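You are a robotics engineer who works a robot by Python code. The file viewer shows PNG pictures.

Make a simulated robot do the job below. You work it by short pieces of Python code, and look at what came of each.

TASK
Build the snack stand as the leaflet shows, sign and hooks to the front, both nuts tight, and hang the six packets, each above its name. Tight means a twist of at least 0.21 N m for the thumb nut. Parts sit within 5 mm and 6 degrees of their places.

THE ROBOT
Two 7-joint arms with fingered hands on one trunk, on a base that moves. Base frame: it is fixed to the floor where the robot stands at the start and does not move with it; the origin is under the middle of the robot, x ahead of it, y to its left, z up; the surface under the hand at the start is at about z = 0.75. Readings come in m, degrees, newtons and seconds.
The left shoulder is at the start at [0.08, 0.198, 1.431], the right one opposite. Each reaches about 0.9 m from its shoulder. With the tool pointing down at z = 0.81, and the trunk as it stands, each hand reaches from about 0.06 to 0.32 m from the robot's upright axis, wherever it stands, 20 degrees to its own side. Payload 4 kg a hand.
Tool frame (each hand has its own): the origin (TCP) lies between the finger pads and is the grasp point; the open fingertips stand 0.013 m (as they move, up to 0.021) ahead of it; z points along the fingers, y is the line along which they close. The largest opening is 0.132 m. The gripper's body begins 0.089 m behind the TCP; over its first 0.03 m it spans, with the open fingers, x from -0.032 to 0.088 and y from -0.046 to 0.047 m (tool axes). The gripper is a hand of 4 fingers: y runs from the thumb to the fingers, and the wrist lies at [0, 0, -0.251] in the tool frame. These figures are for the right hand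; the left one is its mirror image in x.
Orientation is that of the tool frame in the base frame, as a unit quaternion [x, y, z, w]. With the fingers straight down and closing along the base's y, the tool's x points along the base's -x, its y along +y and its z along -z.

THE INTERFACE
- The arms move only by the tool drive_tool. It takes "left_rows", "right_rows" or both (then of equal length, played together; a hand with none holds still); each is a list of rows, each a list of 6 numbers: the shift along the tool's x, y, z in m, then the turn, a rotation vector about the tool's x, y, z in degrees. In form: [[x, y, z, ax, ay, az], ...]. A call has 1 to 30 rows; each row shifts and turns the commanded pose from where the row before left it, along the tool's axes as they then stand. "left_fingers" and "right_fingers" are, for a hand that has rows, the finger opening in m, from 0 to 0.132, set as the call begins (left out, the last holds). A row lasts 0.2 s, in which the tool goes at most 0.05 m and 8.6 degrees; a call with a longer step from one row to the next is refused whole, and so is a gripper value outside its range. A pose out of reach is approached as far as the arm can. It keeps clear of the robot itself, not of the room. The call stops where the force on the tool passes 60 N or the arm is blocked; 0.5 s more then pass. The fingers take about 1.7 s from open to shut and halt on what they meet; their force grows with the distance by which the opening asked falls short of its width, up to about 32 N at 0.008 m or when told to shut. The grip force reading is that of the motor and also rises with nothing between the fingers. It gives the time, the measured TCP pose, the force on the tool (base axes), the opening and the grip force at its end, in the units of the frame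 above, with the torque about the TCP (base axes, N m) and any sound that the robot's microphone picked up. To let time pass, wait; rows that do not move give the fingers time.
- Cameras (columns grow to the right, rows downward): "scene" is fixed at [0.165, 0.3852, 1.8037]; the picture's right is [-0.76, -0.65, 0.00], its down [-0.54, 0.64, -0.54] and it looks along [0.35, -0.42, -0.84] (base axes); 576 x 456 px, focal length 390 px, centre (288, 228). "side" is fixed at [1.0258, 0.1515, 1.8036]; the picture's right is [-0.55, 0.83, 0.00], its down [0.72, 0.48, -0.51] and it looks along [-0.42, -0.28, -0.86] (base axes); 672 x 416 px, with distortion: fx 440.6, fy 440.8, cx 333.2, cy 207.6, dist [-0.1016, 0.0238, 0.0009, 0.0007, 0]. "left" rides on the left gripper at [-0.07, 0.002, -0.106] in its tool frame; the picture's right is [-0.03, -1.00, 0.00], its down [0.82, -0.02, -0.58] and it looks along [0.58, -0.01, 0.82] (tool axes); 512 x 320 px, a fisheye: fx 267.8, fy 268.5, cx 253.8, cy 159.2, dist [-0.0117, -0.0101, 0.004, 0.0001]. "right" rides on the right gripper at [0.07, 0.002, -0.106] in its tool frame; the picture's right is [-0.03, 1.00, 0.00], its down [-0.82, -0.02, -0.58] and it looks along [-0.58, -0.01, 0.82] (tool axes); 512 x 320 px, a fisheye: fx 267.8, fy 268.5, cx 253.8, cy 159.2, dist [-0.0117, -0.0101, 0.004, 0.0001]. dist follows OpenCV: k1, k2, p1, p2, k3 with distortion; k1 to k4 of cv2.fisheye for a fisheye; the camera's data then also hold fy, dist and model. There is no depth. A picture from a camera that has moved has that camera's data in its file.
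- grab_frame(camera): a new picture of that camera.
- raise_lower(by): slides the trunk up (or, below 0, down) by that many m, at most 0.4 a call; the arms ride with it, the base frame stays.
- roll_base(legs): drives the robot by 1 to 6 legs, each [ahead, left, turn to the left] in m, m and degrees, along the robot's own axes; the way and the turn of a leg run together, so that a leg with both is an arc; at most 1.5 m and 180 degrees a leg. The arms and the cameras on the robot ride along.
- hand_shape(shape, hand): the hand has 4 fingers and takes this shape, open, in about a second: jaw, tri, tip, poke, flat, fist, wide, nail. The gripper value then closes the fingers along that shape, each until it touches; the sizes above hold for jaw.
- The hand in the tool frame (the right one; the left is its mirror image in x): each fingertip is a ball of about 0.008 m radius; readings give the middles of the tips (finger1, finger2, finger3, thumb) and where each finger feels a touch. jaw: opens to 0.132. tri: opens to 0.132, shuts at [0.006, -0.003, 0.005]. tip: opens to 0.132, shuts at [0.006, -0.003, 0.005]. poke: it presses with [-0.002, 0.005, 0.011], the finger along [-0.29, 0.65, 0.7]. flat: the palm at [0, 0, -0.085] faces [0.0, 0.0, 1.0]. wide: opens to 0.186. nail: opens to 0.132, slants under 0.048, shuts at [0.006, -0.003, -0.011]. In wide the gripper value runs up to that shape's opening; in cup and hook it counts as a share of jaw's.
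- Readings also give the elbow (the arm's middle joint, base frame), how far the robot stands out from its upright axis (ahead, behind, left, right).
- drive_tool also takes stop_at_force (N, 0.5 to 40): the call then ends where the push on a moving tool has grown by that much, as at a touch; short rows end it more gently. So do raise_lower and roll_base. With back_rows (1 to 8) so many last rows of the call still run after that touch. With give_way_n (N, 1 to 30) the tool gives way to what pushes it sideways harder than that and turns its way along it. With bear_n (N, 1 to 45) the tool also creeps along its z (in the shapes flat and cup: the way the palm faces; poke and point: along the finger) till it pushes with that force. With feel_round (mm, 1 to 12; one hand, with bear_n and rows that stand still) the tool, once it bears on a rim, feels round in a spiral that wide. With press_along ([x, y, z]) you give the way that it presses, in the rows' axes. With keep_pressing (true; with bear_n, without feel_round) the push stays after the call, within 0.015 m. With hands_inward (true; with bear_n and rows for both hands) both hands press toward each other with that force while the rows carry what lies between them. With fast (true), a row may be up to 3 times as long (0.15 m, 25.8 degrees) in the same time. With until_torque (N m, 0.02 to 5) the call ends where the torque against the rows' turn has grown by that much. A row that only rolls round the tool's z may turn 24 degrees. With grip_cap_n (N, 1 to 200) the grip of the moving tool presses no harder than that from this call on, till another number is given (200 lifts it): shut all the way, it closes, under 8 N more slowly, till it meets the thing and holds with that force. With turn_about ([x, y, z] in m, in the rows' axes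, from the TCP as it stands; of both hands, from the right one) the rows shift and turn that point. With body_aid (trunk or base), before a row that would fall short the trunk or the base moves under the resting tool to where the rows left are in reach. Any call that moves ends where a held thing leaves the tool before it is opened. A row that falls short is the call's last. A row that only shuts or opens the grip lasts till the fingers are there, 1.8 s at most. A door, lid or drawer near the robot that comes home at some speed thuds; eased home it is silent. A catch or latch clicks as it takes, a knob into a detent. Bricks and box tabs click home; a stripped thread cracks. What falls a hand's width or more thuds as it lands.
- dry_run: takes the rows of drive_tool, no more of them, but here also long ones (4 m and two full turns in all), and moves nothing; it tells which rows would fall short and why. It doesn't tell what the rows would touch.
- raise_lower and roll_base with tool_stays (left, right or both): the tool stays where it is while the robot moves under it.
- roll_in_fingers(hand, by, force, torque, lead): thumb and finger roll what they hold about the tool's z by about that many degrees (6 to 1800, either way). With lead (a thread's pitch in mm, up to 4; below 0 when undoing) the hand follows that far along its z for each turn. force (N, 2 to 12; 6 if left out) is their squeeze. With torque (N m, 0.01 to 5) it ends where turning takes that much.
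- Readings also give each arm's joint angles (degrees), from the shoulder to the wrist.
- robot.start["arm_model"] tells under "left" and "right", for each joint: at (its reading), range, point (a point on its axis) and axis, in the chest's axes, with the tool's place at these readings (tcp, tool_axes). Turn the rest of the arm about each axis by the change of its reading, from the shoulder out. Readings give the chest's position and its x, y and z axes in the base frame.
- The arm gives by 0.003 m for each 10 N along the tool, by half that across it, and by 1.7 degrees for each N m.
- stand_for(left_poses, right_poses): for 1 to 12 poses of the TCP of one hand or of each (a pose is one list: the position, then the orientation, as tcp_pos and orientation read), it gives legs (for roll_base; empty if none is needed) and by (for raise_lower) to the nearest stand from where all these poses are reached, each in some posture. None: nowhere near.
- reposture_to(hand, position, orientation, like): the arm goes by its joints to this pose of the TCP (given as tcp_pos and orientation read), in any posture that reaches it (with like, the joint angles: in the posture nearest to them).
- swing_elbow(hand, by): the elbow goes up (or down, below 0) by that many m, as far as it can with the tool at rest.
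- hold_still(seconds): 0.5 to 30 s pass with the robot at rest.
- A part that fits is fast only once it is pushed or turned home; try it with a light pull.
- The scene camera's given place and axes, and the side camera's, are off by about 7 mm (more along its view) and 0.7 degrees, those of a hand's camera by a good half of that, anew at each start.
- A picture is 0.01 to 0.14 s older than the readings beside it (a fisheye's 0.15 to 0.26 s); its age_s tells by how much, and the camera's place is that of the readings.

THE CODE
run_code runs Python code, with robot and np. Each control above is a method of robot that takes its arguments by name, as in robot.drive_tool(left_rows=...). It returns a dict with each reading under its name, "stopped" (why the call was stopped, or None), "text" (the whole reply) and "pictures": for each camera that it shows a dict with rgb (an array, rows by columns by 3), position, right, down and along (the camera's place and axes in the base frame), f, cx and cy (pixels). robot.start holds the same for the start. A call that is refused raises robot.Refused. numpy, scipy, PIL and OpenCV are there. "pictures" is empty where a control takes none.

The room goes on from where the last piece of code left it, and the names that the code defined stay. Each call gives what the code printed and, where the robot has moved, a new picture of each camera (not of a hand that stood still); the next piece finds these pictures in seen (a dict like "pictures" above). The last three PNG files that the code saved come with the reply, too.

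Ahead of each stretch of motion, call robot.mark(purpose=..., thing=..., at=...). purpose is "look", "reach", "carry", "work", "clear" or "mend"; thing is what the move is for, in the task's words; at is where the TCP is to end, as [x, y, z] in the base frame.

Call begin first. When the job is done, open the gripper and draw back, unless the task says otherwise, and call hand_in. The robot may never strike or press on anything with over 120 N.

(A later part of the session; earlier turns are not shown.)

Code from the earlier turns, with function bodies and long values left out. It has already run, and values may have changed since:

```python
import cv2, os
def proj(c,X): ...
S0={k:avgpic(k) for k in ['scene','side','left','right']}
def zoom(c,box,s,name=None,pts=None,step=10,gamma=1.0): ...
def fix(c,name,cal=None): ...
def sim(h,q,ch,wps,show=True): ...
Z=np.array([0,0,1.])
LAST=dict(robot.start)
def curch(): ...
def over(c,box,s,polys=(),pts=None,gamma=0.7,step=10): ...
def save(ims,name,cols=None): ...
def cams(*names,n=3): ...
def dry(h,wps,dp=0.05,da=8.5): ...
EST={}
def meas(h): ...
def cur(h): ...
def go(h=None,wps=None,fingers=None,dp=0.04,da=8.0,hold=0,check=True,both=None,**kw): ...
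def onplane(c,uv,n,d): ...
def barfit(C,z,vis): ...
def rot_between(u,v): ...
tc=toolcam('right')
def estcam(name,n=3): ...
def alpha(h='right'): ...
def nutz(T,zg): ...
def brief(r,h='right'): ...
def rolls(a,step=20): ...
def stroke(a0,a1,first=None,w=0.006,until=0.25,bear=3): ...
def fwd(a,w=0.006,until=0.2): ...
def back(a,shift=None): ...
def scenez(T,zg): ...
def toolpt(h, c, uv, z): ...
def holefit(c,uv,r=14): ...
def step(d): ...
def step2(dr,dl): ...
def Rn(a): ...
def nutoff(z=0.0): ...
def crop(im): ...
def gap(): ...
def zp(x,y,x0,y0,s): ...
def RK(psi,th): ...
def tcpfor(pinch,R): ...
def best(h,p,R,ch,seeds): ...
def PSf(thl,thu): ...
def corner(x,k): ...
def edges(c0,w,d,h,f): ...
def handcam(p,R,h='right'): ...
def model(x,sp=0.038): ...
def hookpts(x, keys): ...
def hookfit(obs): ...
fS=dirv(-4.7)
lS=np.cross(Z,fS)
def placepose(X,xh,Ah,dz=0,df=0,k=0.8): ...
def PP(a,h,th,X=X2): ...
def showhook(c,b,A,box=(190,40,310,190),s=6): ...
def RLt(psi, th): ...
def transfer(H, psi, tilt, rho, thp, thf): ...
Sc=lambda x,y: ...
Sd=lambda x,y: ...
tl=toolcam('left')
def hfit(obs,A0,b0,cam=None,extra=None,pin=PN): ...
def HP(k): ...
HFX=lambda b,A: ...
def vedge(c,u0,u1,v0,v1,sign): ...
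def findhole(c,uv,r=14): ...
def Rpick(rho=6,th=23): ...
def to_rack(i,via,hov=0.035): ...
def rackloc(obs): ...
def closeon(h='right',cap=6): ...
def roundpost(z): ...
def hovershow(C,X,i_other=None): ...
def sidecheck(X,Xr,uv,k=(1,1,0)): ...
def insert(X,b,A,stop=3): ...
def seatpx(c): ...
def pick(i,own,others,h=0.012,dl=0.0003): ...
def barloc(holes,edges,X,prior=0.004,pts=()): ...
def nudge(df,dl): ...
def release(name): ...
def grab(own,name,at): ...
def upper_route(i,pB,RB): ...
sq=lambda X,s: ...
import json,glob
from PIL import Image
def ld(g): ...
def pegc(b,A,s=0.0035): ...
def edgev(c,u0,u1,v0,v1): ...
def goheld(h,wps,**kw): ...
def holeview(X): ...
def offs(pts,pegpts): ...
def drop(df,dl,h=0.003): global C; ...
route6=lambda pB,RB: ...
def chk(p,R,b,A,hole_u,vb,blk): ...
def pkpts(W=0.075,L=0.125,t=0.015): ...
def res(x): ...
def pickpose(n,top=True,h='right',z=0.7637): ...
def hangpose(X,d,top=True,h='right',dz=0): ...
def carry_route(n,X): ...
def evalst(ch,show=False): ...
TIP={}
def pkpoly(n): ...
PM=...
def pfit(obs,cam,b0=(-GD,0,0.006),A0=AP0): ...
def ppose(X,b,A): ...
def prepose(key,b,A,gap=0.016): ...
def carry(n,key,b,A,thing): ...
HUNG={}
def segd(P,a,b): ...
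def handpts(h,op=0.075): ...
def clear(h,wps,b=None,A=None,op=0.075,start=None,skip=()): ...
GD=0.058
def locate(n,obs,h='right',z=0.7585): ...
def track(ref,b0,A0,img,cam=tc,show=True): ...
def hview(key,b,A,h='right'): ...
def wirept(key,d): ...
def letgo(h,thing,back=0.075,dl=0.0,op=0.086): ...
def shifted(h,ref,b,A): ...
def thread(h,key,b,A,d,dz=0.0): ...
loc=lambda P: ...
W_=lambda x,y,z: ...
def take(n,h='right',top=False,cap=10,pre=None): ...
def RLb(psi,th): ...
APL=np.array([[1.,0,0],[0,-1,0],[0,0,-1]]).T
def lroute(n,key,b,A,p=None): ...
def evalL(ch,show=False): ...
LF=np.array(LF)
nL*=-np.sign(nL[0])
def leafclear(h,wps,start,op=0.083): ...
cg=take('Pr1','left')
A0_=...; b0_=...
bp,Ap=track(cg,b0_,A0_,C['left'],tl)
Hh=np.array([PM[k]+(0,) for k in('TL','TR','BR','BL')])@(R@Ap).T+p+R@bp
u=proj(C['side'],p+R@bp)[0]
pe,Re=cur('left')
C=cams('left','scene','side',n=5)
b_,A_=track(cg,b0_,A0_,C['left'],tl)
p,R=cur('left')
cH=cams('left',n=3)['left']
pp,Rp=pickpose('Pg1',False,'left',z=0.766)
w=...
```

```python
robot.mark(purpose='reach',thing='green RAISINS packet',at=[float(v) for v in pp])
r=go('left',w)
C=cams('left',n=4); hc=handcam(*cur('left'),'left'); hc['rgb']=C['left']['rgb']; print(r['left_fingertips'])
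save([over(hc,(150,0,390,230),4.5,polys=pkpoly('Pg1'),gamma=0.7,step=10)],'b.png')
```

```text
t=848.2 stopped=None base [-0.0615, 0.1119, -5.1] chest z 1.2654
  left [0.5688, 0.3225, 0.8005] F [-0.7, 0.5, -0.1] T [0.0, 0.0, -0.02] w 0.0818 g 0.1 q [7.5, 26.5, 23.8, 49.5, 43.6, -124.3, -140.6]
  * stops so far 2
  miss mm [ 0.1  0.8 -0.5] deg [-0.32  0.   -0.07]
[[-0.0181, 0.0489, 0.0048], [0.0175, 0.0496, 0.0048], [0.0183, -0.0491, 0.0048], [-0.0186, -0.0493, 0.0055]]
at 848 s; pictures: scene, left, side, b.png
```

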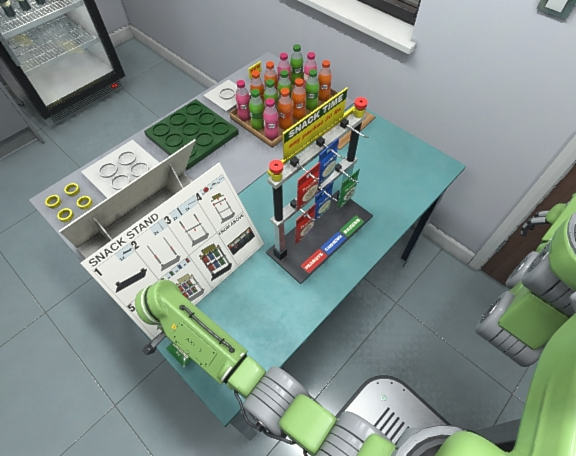

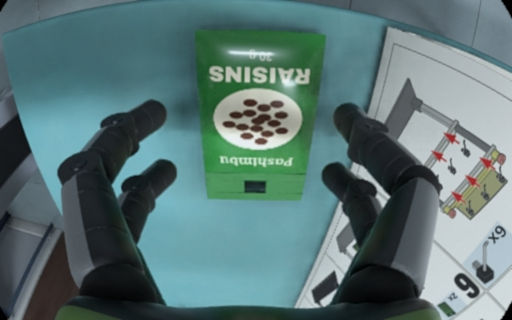

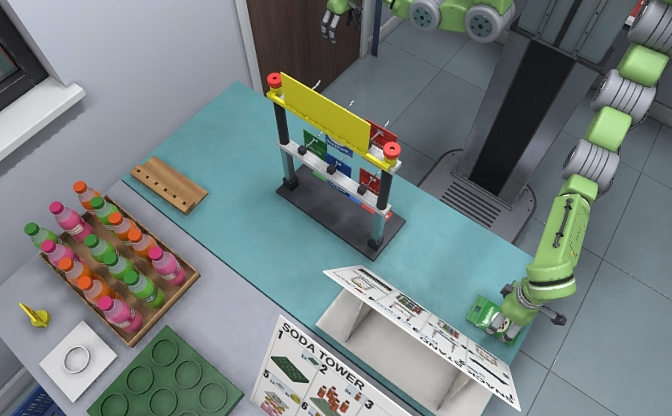

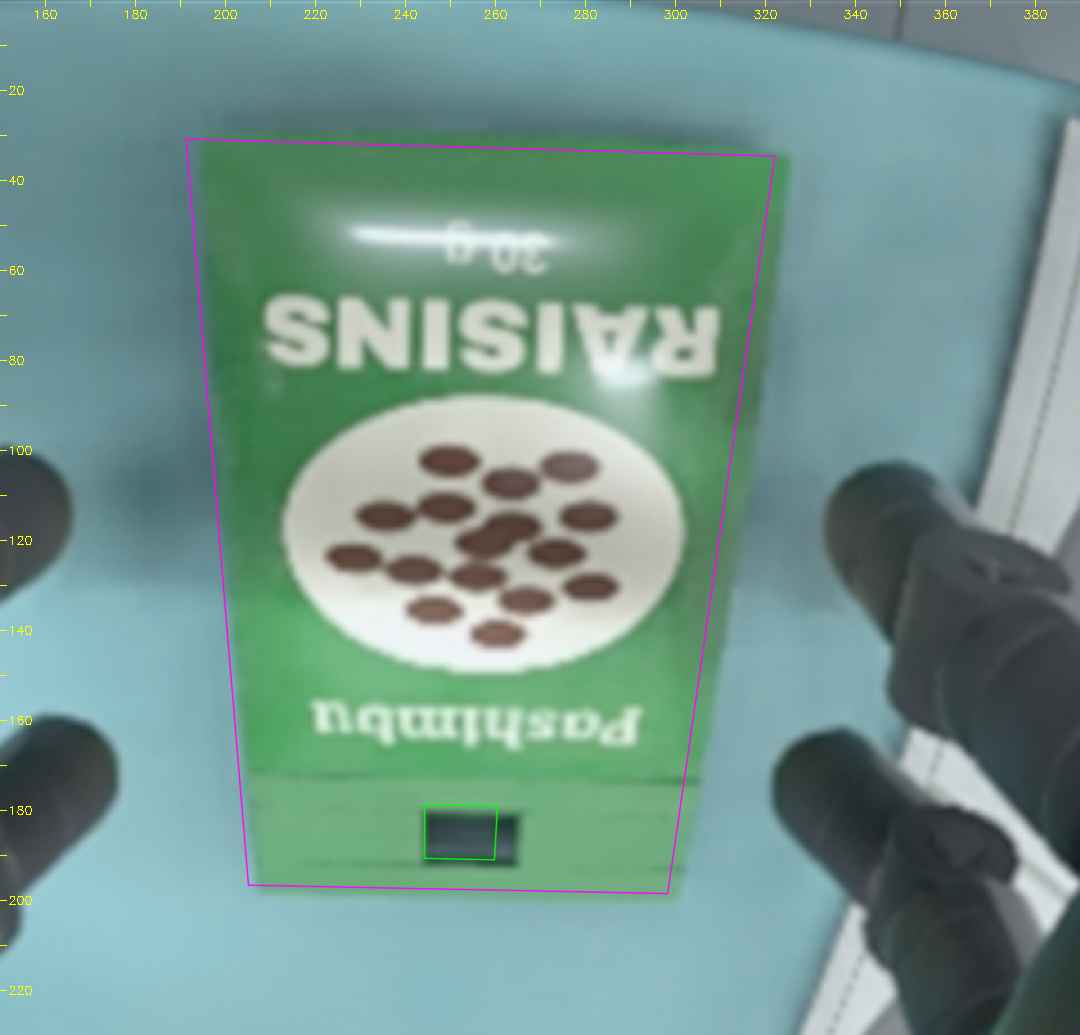

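```python
locate('Pg1',{'TR':(207,198),'TL':(300.7,200),'HR':(204.7,171.7),'HL':(305.3,173.7),'BR':(194.5,31),'BL':(326,34.7),'hBR':(244,180),'hBL':(265.3,180.8),'hTR':(244,191.8),'hTL':(265,192.3)},'left')
cg=take('Pg1','left')
```

```text
shift mm [ 1.9 -0.4  1.1] yaw -91.6 res 0.47
t=849.2 stopped=None base [-0.0615, 0.1119, -5.1] chest z 1.2654
  left [0.5755, 0.3212, 0.7656] F [-0.2, -1.2, -0.3] T [-0.02, -0.01, 0.0] w 0.0818 g 0.0 q [7.2, 30.6, 17.0, 45.8, 38.0, -114.3, -145.7]
  * stops so far 2
  miss mm [ 1.8 -0.2 -0.4] deg [-0.16 -0.16 -0.  ]
t=850.4 stopped=None base [-0.0615, 0.1119, -5.1] chest z 1.2668
  left [0.576, 0.3209, 0.7642] F [-0.06, 0.22, 3.42] T [-0.01, 0.09, -0.01] w 0.0817 g 0.0 q [7.2, 31.0, 16.7, 45.4, 37.7, -113.8, -146.1]
  * left_touch [[-0.0197, 0.0518, 0.0144], [0.018, 0.0516, 0.0139], [0.0189, -0.0513, 0.0136], None]
  * stops so far 2
t=852.2 stopped=None base [-0.0615, 0.1119, -5.1] chest z 1.2668
  left [0.5742, 0.319, 0.7641] F [-0.92, 0.1, 4.63] T [0.01, 0.08, 0.04] w 0.0693 g 10.5 q [7.2, 30.9, 16.7, 45.4, 37.7, -113.8, -146.1]
  * left_touch [[-0.0189, 0.0364, 0.0069], [0.0176, 0.0373, 0.0064], [0.018, -0.0396, 0.0074], [-0.0186, -0.0381, 0.0048]]
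  * stops so far 2
at 852 s; pictures: scene, left, side, b.png
```

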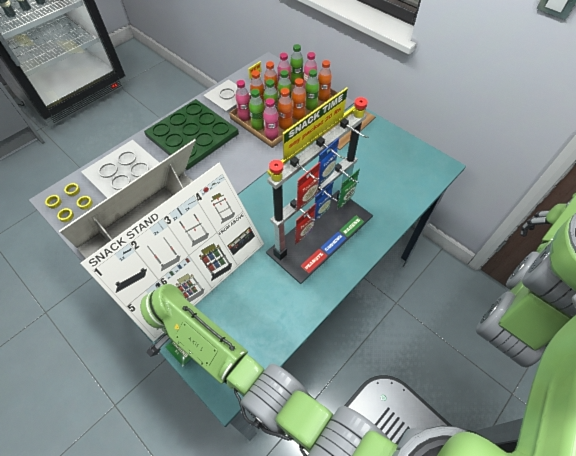

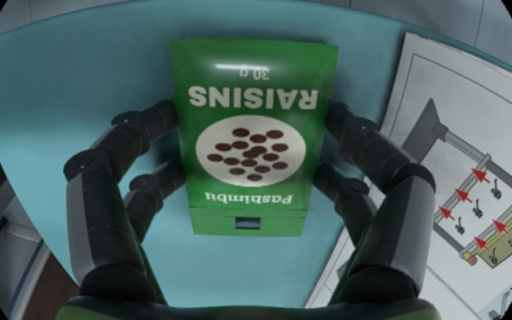

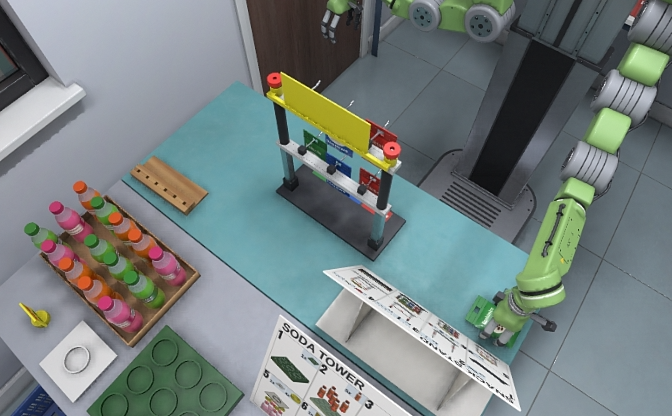

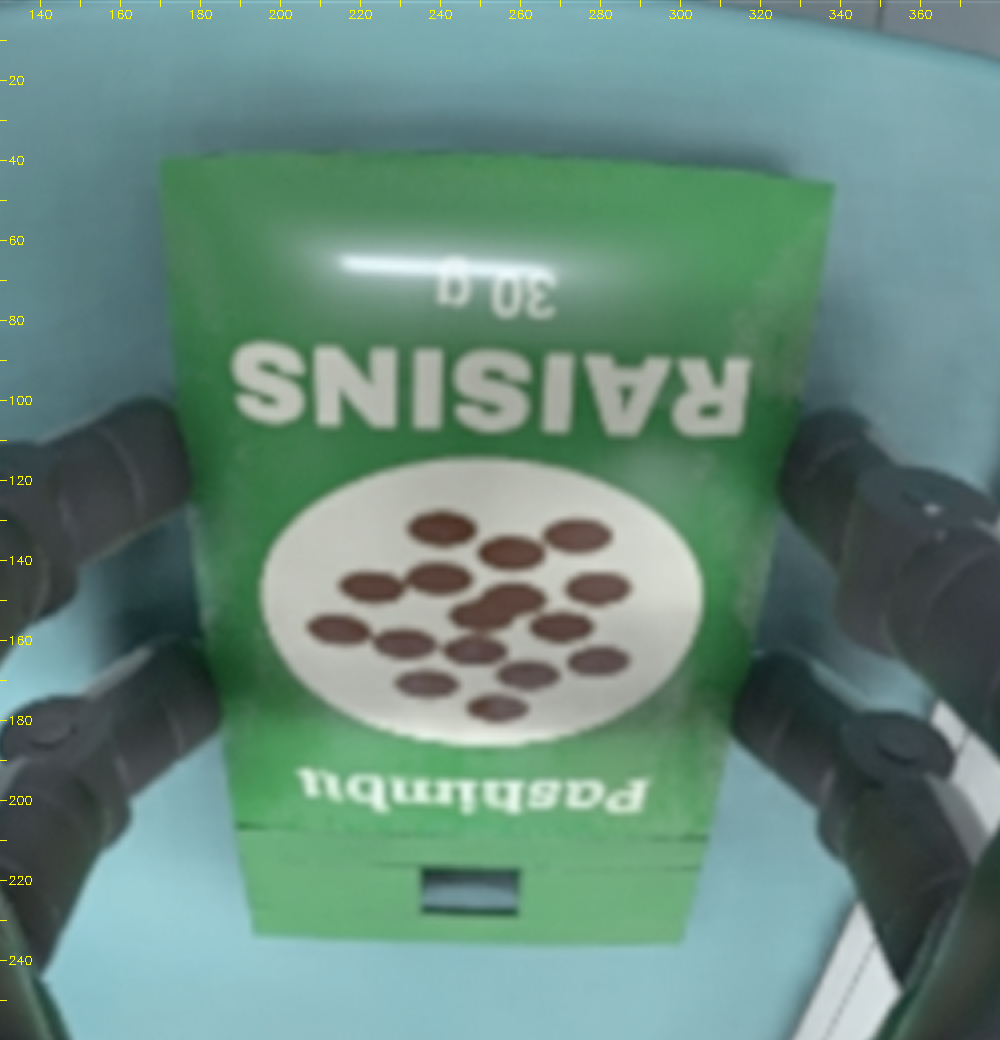

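```python
b0_,A0_=pfit({'TR':(193.3,233.8),'TL':(300.5,236),'HR':(189,206.7),'HL':(307,209.3),'BR':(170,39.7),'BL':(338.7,46),'hBR':(235,216.8),'hBL':(259.8,217.3),'hTR':(235.2,228.6),'hTL':(259.5,229)},tl,(GD,0,0.006),APL)
p,R=cur('left'); ph,Rh=prepose('U3',b0_,A0_)
robot.mark(purpose='carry',thing='green RAISINS packet',at=[float(v) for v in ppose(wirept('U3',0.046),b0_,A0_)[0]])
w=[(p+[-0.003,-0.002,0.016],R,0.007),(np.array([0.545,0.29,0.793]),RLb(-72,8),0.013),(np.array([0.505,0.21,0.815]),RLb(-45,22),0.02),(np.array([0.445,0.05,0.90]),RLb(-12,55),0.027),(np.array([0.418,-0.10,1.02]),RLb(-4.7,78),0.028),(ph-0.028*fS+0.04*lS-0.006*Z,RLb(-4.7,87),0.028),(ph,Rh,0.014)]
Q=sim('left',np.array(LAST['left_joint angles']),curch(),w+[ppose(wirept('U3',0.046),b0_,A0_)]); clear('left',w,b0_,A0_); print(leafclear('left',w,cur('left'),0.075)); t_=dry('left',w+[ppose(wirept('U3',0.046),b0_,A0_)]); print(t_[:200]); assert t_.startswith('every')
r=goheld('left',w[:3],da=6); assert r['stopped'] is None and not shifted('left',cg,b0_,A0_)
r=goheld('left',w[3:],da=6)
C=cams('left','scene','side',n=5); bp,Ap=track(cg,b0_,A0_,C['left'],tl); hview('U3',bp,Ap,'left')
p,R=meas('left'); Hh=np.array([PM[k]+(0,) for k in('TL','TR','BR','BL')])@(R@Ap).T+p+R@bp; u=proj(C['side'],p+R@bp)[0]; v=proj(C['scene'],p+R@bp)[0]
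save([over(C['side'],(int(u[0])-30,int(u[1])-25,int(u[0])+30,int(u[1])+35),13,polys=[Hh],pts=np.array([TIP['U3']]),gamma=0.8),over(C['scene'],(int(v[0])-30,int(v[1])-25,int(v[0])+30,int(v[1])+35),13,polys=[Hh],pts=np.array([TIP['U3']]),gamma=0.8)],'c.png')
print(proj(C['side'],Hh[:2]),proj(C['scene'],Hh[:2]))
```

```text
hole in tool mm [57.3 -0.1  4. ] rot [-0.7  0.6  0.8] res 0.57
[0.571 0.317 0.779] [   7   29   19   47   40 -118 -144] err 0.000 elbow [0.26 0.31 1.04]
[0.545 0.29  0.793] [   8   17   30   54   50 -123 -120] err 0.000 elbow [0.23 0.31 1.02]
[0.505 0.21  0.815] [   2   -6   41   74   51 -113  -92] err 0.000 elbow [0.14 0.3  0.98]
[0.445 0.05  0.9  ] [-40 -25  37 100  -7 -78 -35] err 0.000 elbow [0.03 0.3  0.96]
[ 0.418 -0.1    1.02 ] [-65  -1  33  83 -42 -87  -6] err 0.000 elbow [0.07 0.19 0.98]
[ 0.422 -0.219  1.073] [-69  24  24  60 -56 -85   5] err 0.000 elbow [0.09 0.09 1.03]
[ 0.447 -0.261  1.079] [-68  39  15  45 -62 -83  14] err 0.000 elbow [0.11 0.05 1.07]
[ 0.49  -0.264  1.074] [-64  45  11  39 -65 -77  17] err 0.000 elbow [0.13 0.04 1.09]
   wire U3 (np.float64(0.011), [0.447, -0.261, 1.079])
   wire L1 (np.float64(0.035), [0.432, -0.025, 0.96])
   wire U2 (np.float64(0.036), [0.421, -0.2, 1.065])
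   packet U1 0.03 (np.float64(0.041), [0.434, -0.01, 0.948])
(np.float64(0.018), [0.573, 0.318, 0.771], [0.018, -0.055499999999999994, -0.012, 0.0115])
every row is in reach
left fingertips at the last pose, as now bent (base frame): [[0.492, -0.305, 1.054], [0.493, -0.306, 1.09], [0.499, -0.221, 1.089], [0.498, -0.22, 1.052]]
t=855.4 stopped=None base [-0.0615, 0.1119, -5.1] chest z 1.2668
  left [0.5081, 0.2125, 0.813] F [-0.3, 0.1, -0.8] T [0.0, 0.0, -0.03] w 0.0692 g 10.6 q [1.7, -6.4, 42.0, 73.2, 51.2, -112.8, -92.0]
  * left_touch [[-0.0181, 0.036, 0.0055], [0.0186, 0.0356, 0.0048], [0.0184, -0.0378, 0.0051], [-0.0182, -0.0382, 0.0047]]
  * stops so far 2
  miss mm [ 3.1  2.5 -2. ] deg [0.39 0.39 0.12]
   moved mm [ 0.04 -0.13  0.12] deg [ 0.01 -0.    0.02]
t=861.4 stopped=None base [-0.0615, 0.1119, -5.1] chest z 1.2649
  left [0.4463, -0.2614, 1.0775] F [-0.9, -0.6, -0.5] T [0.01, -0.01, -0.04] w 0.0692 g 10.3 q [-68.3, 36.9, 17.6, 45.7, -61.9, -82.6, 13.7]
  * left_touch [[-0.0182, 0.0352, 0.0053], [0.019, 0.0355, 0.0053], [0.018, -0.038, 0.0055], [-0.0194, -0.038, 0.0059]]
  * stops so far 2
  miss mm [-0.4 -0.7 -1.7] deg [-0.11  0.14 -0.13]
   moved mm [-0.07 -0.18  0.62] deg [ 0.09 -0.11  0.02]
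hole - tip (f,l,z) mm [-15.4  -0.5  -1.8]
[[337.64574398  79.99091607]
 [310.20486946  64.64256142]] [[363.36642464 143.80834694]
 [383.1432088  127.56320846]]
at 861 s; pictures: scene, left, side, b.png, c.png
```

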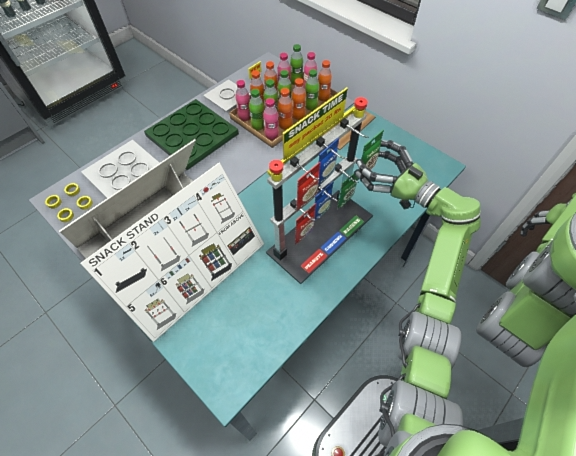

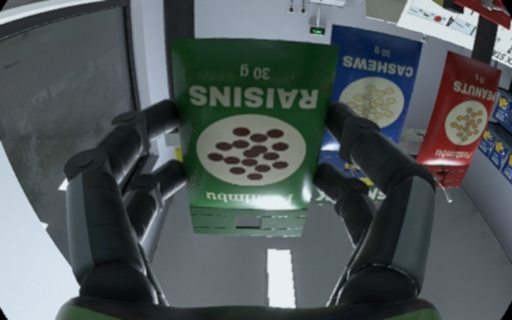

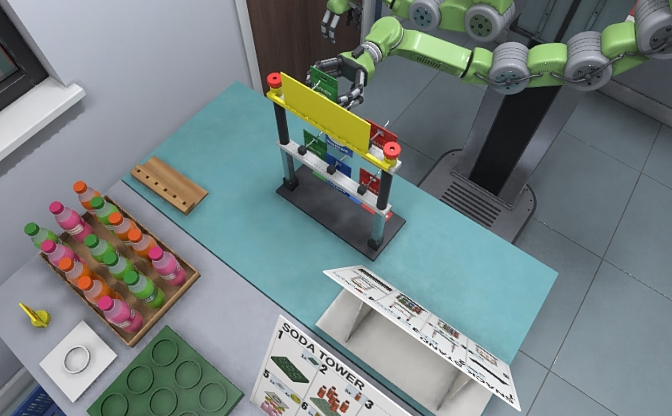

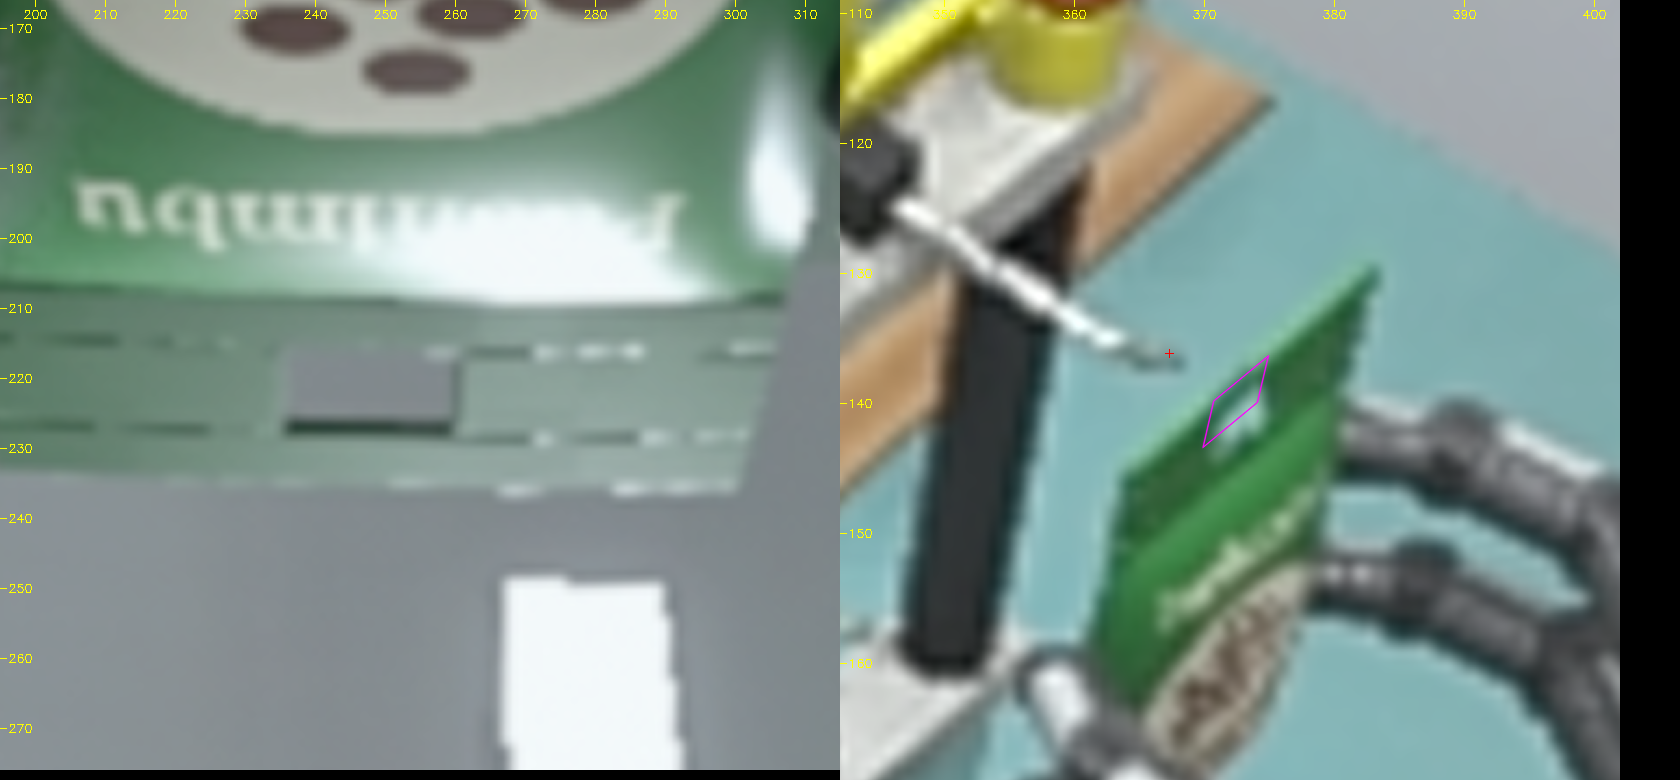

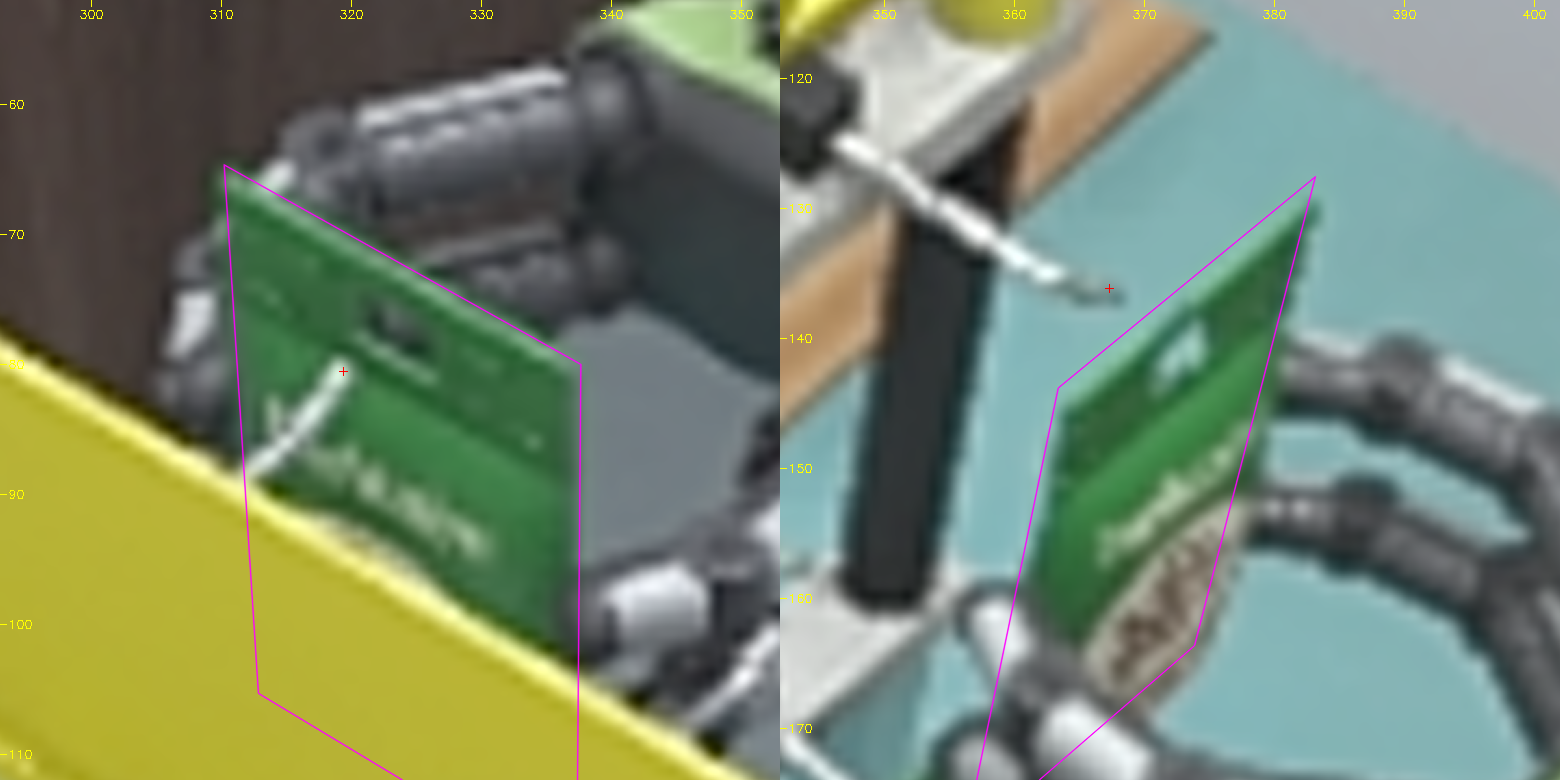

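```python
p,R=meas('left'); pe,Re=cur('left'); EST['left']=(p+[0,0,-0.0005],Re)
r=thread('left','U3',bp,Ap,0.046)
C=cams('left','scene','side',n=5); b_,A_=track(cg,b0_,A0_,C['left'],tl); hview('U3',b_,A_,'left')
```

```text
t=864.3 stopped=None base [-0.0615, 0.1119, -5.1] chest z 1.2649
  left [0.4899, -0.2634, 1.072] F [-0.8, -0.6, 0.2] T [0.01, -0.01, 0.03] w 0.0692 g 9.6 q [-64.4, 42.9, 13.4, 39.6, -65.2, -77.3, 15.8]
  * left_touch [[-0.0184, 0.0361, 0.0053], [0.0187, 0.0359, 0.0047], [0.0184, -0.0381, 0.0054], [-0.0188, -0.0383, 0.0051]]
  * stops so far 2
  miss mm [ 1.   1.  -0.5] deg [ 0.47 -0.18 -0.12]
   moved mm [-0.07 -0.18  0.63] deg [ 0.05 -0.12  0.02]
hole - tip (f,l,z) mm [27.8  0.5 -7.3]
at 864 s; pictures: scene, left, side, b.png
```

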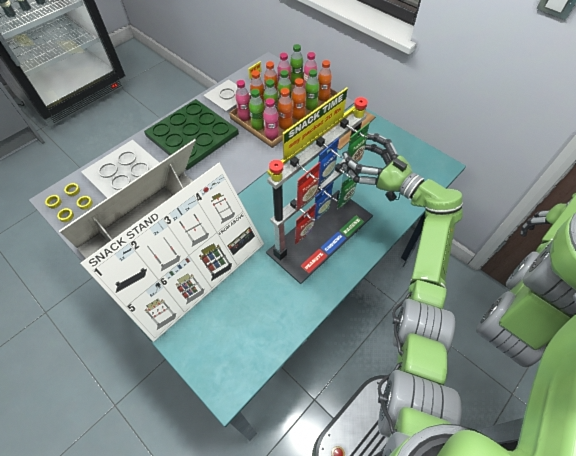

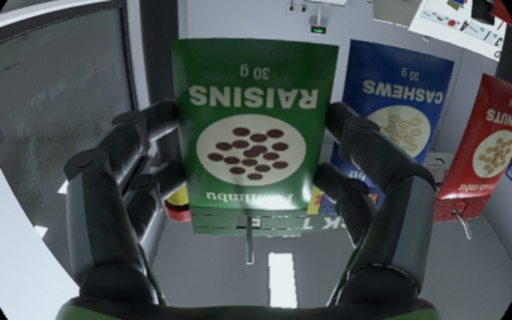

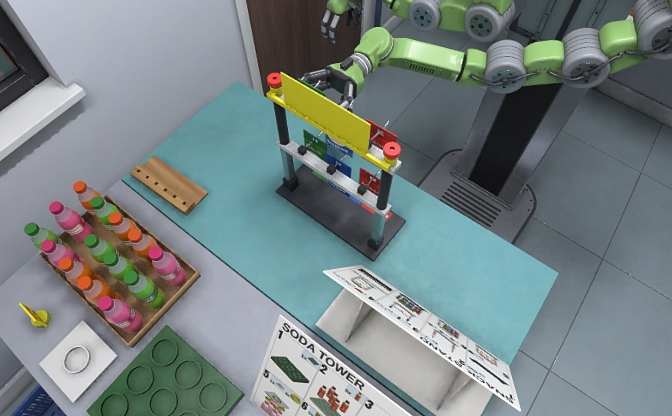

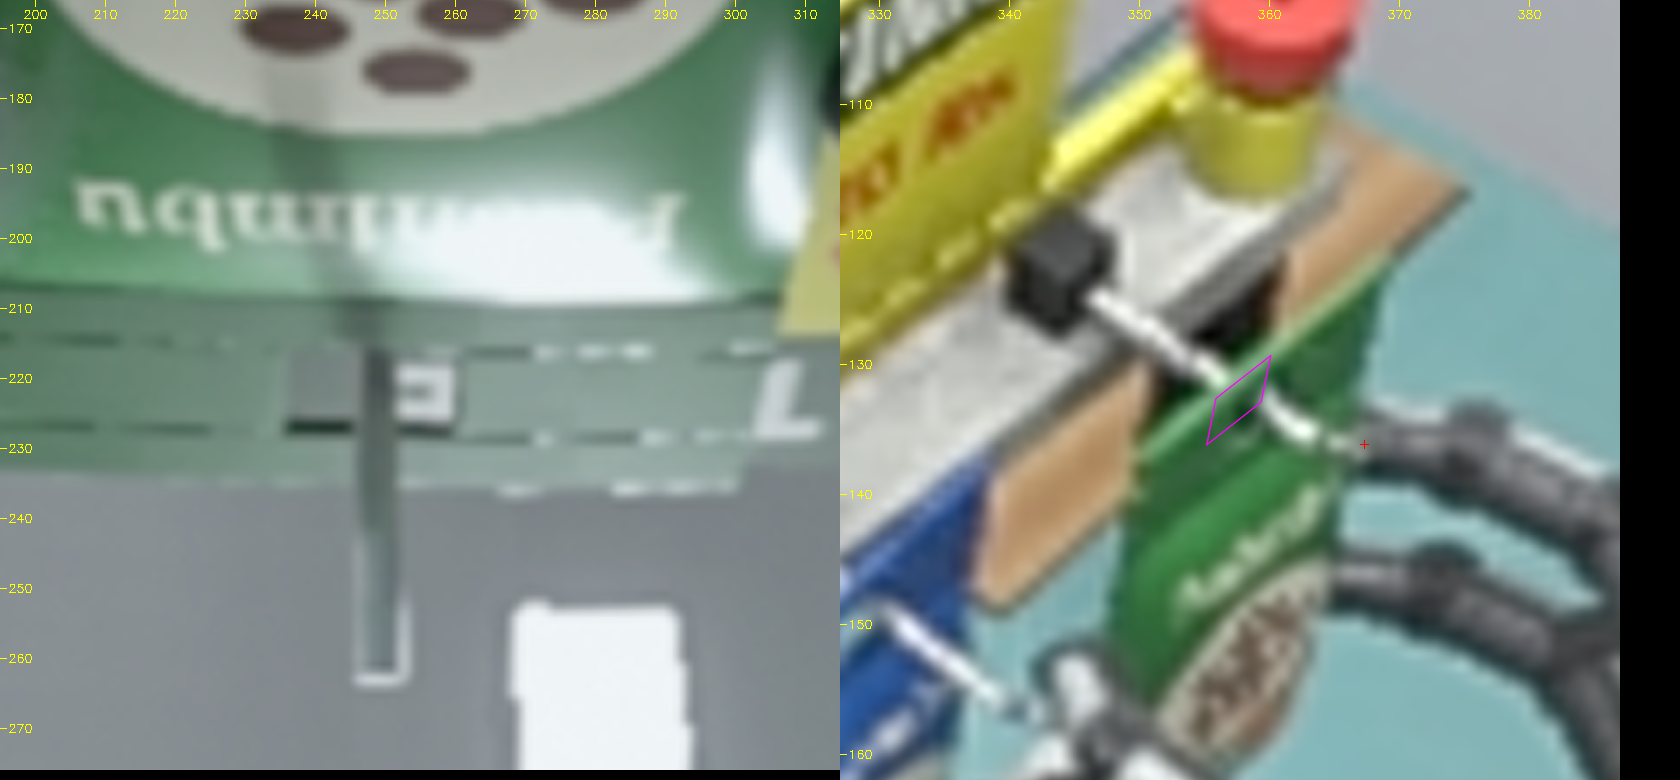

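```python
p,R=cur('left'); robot.mark(purpose='clear',thing='green RAISINS packet',at=[0.385,-0.07,0.93])
w=[(p,R),(p,R),(p,R),(p-0.012*R[:,2],R),(p-0.07*R[:,2],R,0.022),(np.array([0.40,-0.17,1.01]),RLb(-8,84),0.035),(np.array([0.385,-0.07,0.93]),RLb(-14,78),0.035)]
HUNG['U3']=wirept('U3',0.046)-0.005*Z
Q=sim('left',np.array(LAST['left_joint angles']),curch(),w[4:]); clear('left',w[5:],op=0.085,start=w[4][:2])
r=go('left',w,fingers=0.085); print(r.get('heard'))
CE=cams('left','scene','side',n=8)
save([zoom(CE['scene'],(255,80,385,290),5.5,step=20),zoom(CE['side'],(255,60,420,265),5.5,step=20)],'b.png')
im=cv2.resize(CE['left']['rgb'].astype(np.uint8)[::-1,::-1],None,fx=3,fy=3,interpolation=cv2.INTER_CUBIC); Image.fromarray(im).save('c.png')
```

```text
[ 0.419 -0.259  1.073] [-71  34  18  48 -61 -86  14] err 0.000 elbow [0.09 0.06 1.05]
[ 0.4  -0.17  1.01] [-70   7  29  71 -53 -83   4] err 0.000 elbow [0.07 0.16 0.98]
[ 0.385 -0.07   0.93 ] [-65 -18  31  89 -48 -71  -2] err 0.000 elbow [0.04 0.28 0.95]
   packet U3 -0.03 (np.float64(0.055), [0.418, -0.252, 1.068])
   packet U3 0.03 (np.float64(0.058), [0.418, -0.252, 1.068])
   wire L2 (np.float64(0.061), [0.408, -0.207, 1.036])
   wire L1 (np.float64(0.062), [0.393, -0.124, 0.973])
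t=869.2 stopped=None base [-0.0615, 0.1119, -5.1] chest z 1.2664
  left [0.3864, -0.0675, 0.9286] F [0.3, -0.7, -0.4] T [-0.01, 0.0, 0.03] w 0.0828 g 0.2 q [-64.7, -17.7, 31.2, 88.9, -48.6, -71.1, -2.3]
  * stops so far 2
  miss mm [ 1.4  2.5 -1.4] deg [ 0.17  0.08 -0.06]
None
at 869 s; pictures: scene, left, side, b.png, c.png
```

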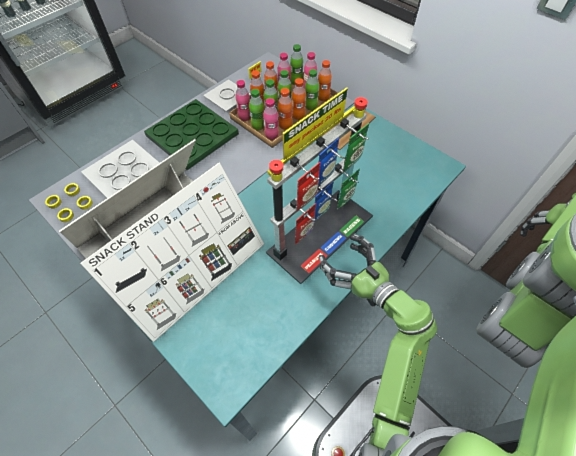

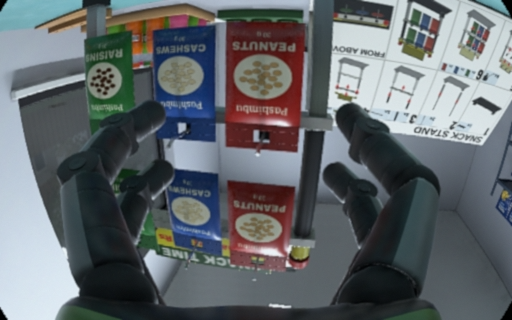

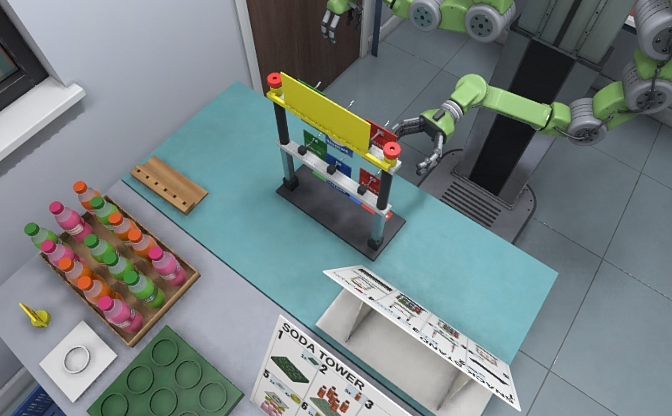

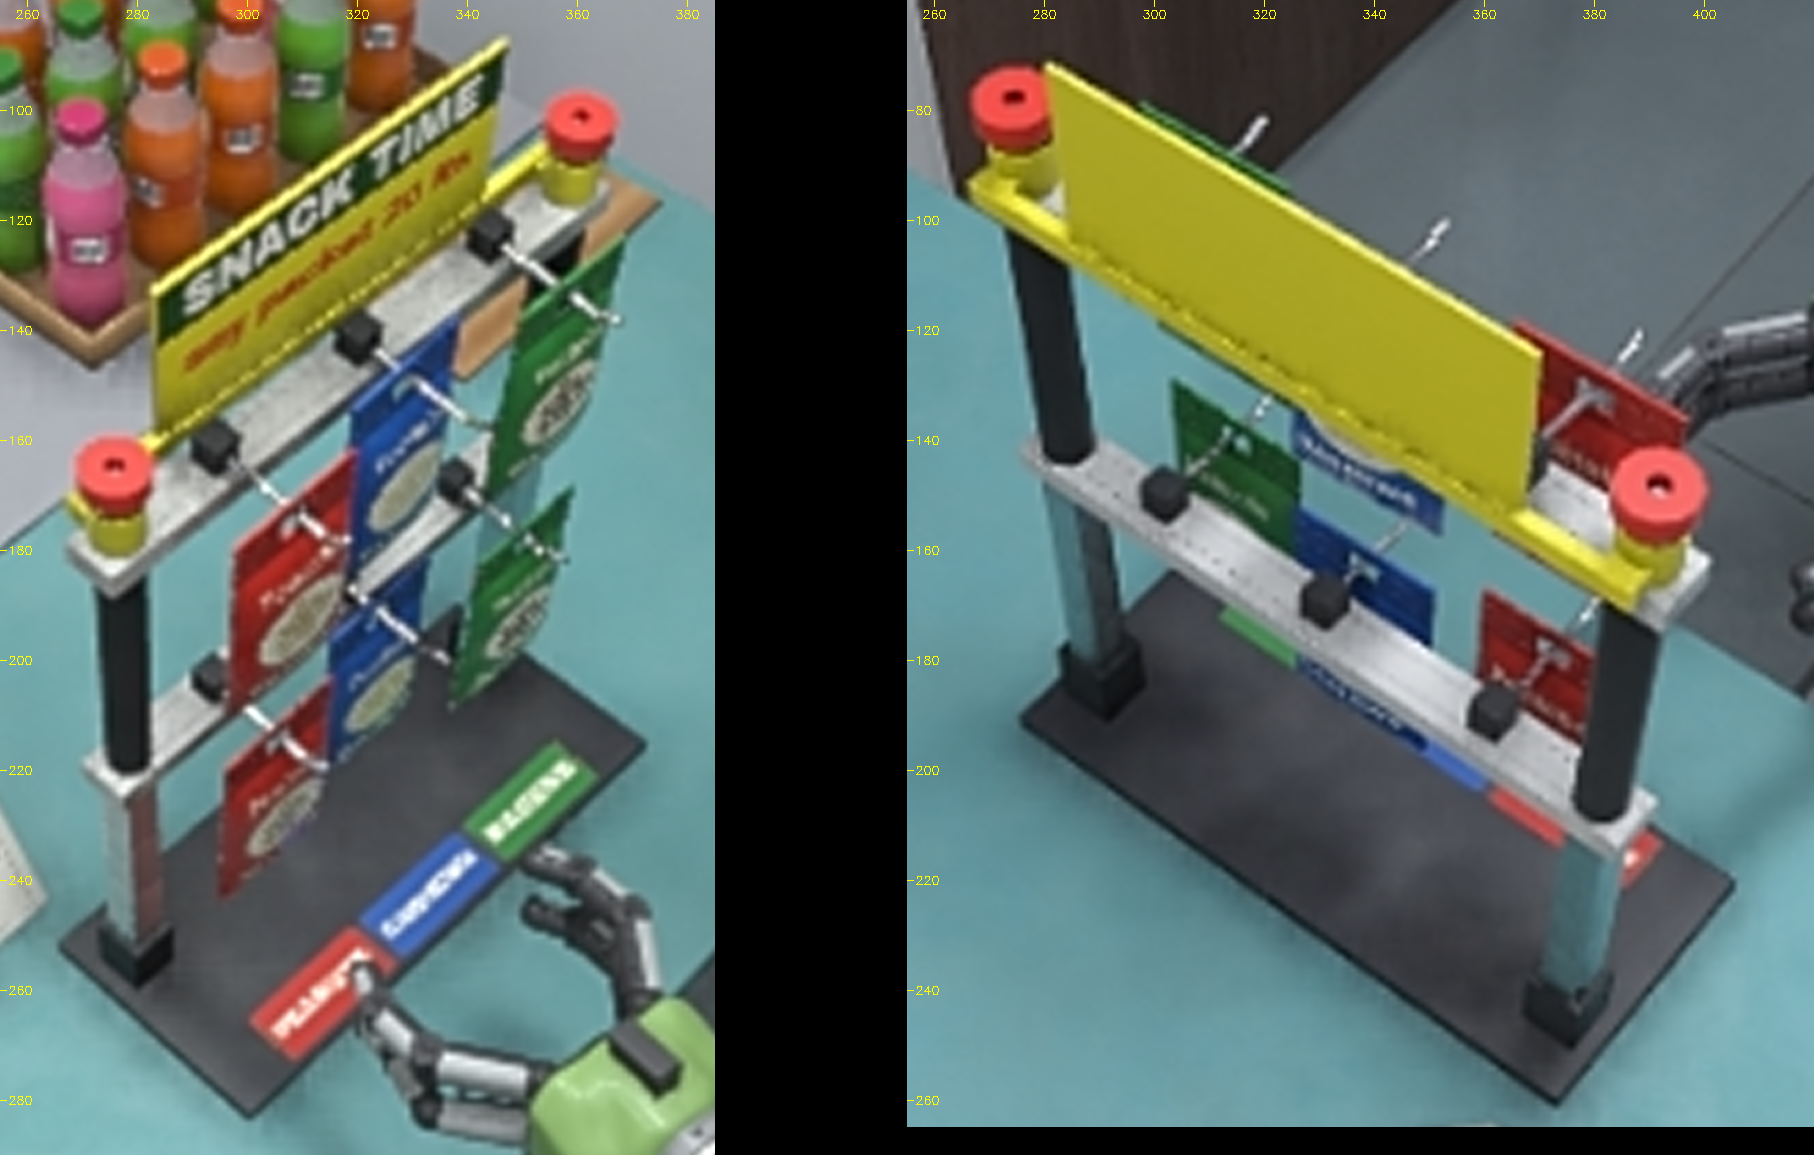

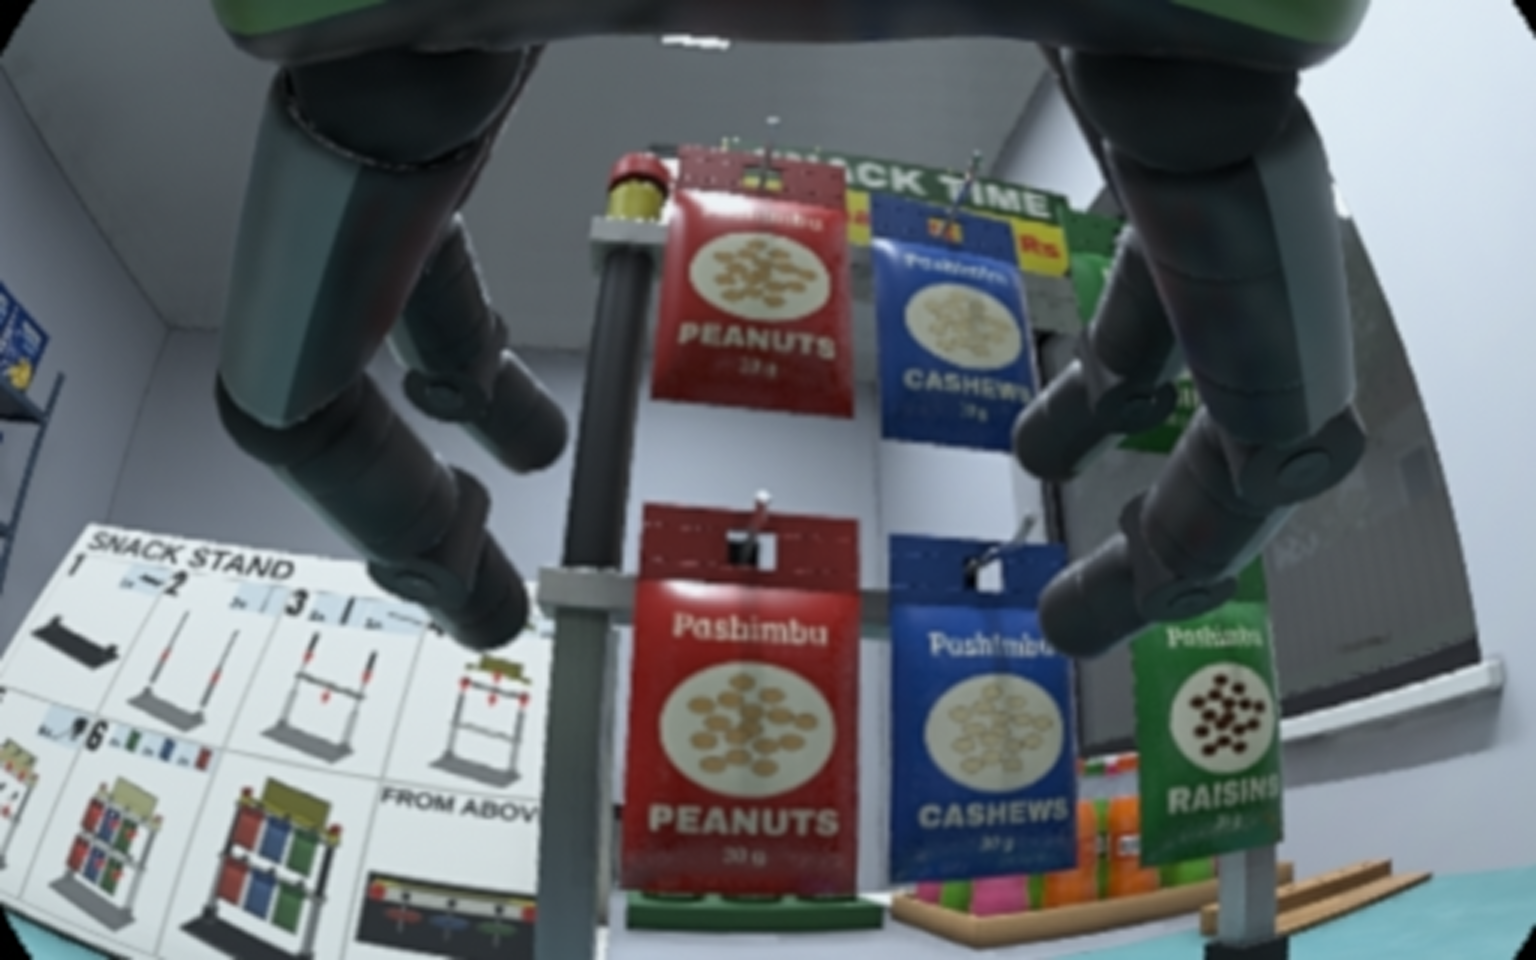

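```python
fsL=sorted(glob.glob('pics/*_left.json'),key=lambda s:int(s.split('/')[1].split('_')[0]))+sorted(glob.glob('pics/*_right.json'),key=lambda s:int(s.split('/')[1].split('_')[0]))
ex=(LF[1]-LF[0])/np.linalg.norm(LF[1]-LF[0]); ey=np.cross(nL,ex); ey*=np.sign(ey[2]); Cc=LF[0]+0.053*ex+0.065*ey
cand=[]
for f in fsL:
    j=json.load(open(f)); pos=np.array(j['position']); d=Cc-pos; dist=np.linalg.norm(d); 
    if d@np.array(j['along'])/dist>0.72: cand.append((dist/max(0.2,(-d@nL/dist))**0.5,f,tuple(np.round(pos,3))))
cand.sort(); seen_=[]; tiles=[]
for s,f,pos in cand:
    if pos in seen_: continue
    j=json.load(open(f)); cam=dict(tc); cam.update({k:np.array(j[k]) for k in('position','right','down','along')}); nm='left' if 'left' in f else 'right'; cam=fix(cam,nm)
    uv=proj(cam,Cc)[0]
    if not(20<uv[0]<490 and 20<uv[1]<290): continue
    seen_.append(pos); img=np.mean([np.array(Image.open(g[:-5]+'.png').convert('RGB'),float) for _,g,p_ in cand if p_==pos][:8],0).astype(np.uint8)
    A_,B_=np.meshgrid(np.linspace(0.06,-0.06,480),np.linspace(0.05,-0.05,400)); P=Cc+A_.reshape(-1,1)*ex+B_.reshape(-1,1)*ey; m=(proj(cam,P)-0.5).astype(np.float32).reshape(400,480,2)
    tiles.append(cv2.remap(img,m[...,0],m[...,1],cv2.INTER_CUBIC)); print(round(s,3),f,pos)
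    if len(tiles)==12: break
Image.fromarray(np.vstack([np.hstack(tiles[i:i+4]) for i in range(0,len(tiles)-3,4)])).save('a.png')
d1=np.hstack([np.hstack([S0[k]['rgb'][:416],CE[k]['rgb'][:416]]).astype(np.uint8) for k in('scene',)]); d2=np.hstack([S0['side']['rgb'],CE['side']['rgb']]).astype(np.uint8)
Image.fromarray(np.vstack([np.pad(d1,((0,0),(0,d2.shape[1]-d1.shape[1]),(0,0))),d2])).save('b.png')
```

```text
0.318 pics/2259_left.json (np.float64(0.577), np.float64(0.218), np.float64(0.908))
0.339 pics/2275_left.json (np.float64(0.423), np.float64(0.198), np.float64(0.882))
0.354 pics/1398_right.json (np.float64(0.427), np.float64(-0.082), np.float64(1.034))
0.361 pics/1376_right.json (np.float64(0.431), np.float64(-0.082), np.float64(1.045))
0.363 pics/1369_right.json (np.float64(0.433), np.float64(-0.082), np.float64(1.049))
0.381 pics/1361_right.json (np.float64(0.413), np.float64(-0.09), np.float64(1.053))
0.392 pics/1346_right.json (np.float64(0.388), np.float64(-0.081), np.float64(1.053))
0.401 pics/1405_right.json (np.float64(0.404), np.float64(-0.079), np.float64(1.079))
0.401 pics/1202_right.json (np.float64(0.371), np.float64(-0.166), np.float64(0.935))
0.413 pics/767_left.json (np.float64(0.444), np.float64(0.079), np.float64(1.131))
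0.414 pics/1509_right.json (np.float64(0.425), np.float64(-0.169), np.float64(1.032))
0.415 pics/1492_right.json (np.float64(0.423), np.float64(-0.167), np.float64(1.034))
at 869 s; pictures: a.png, b.png
```

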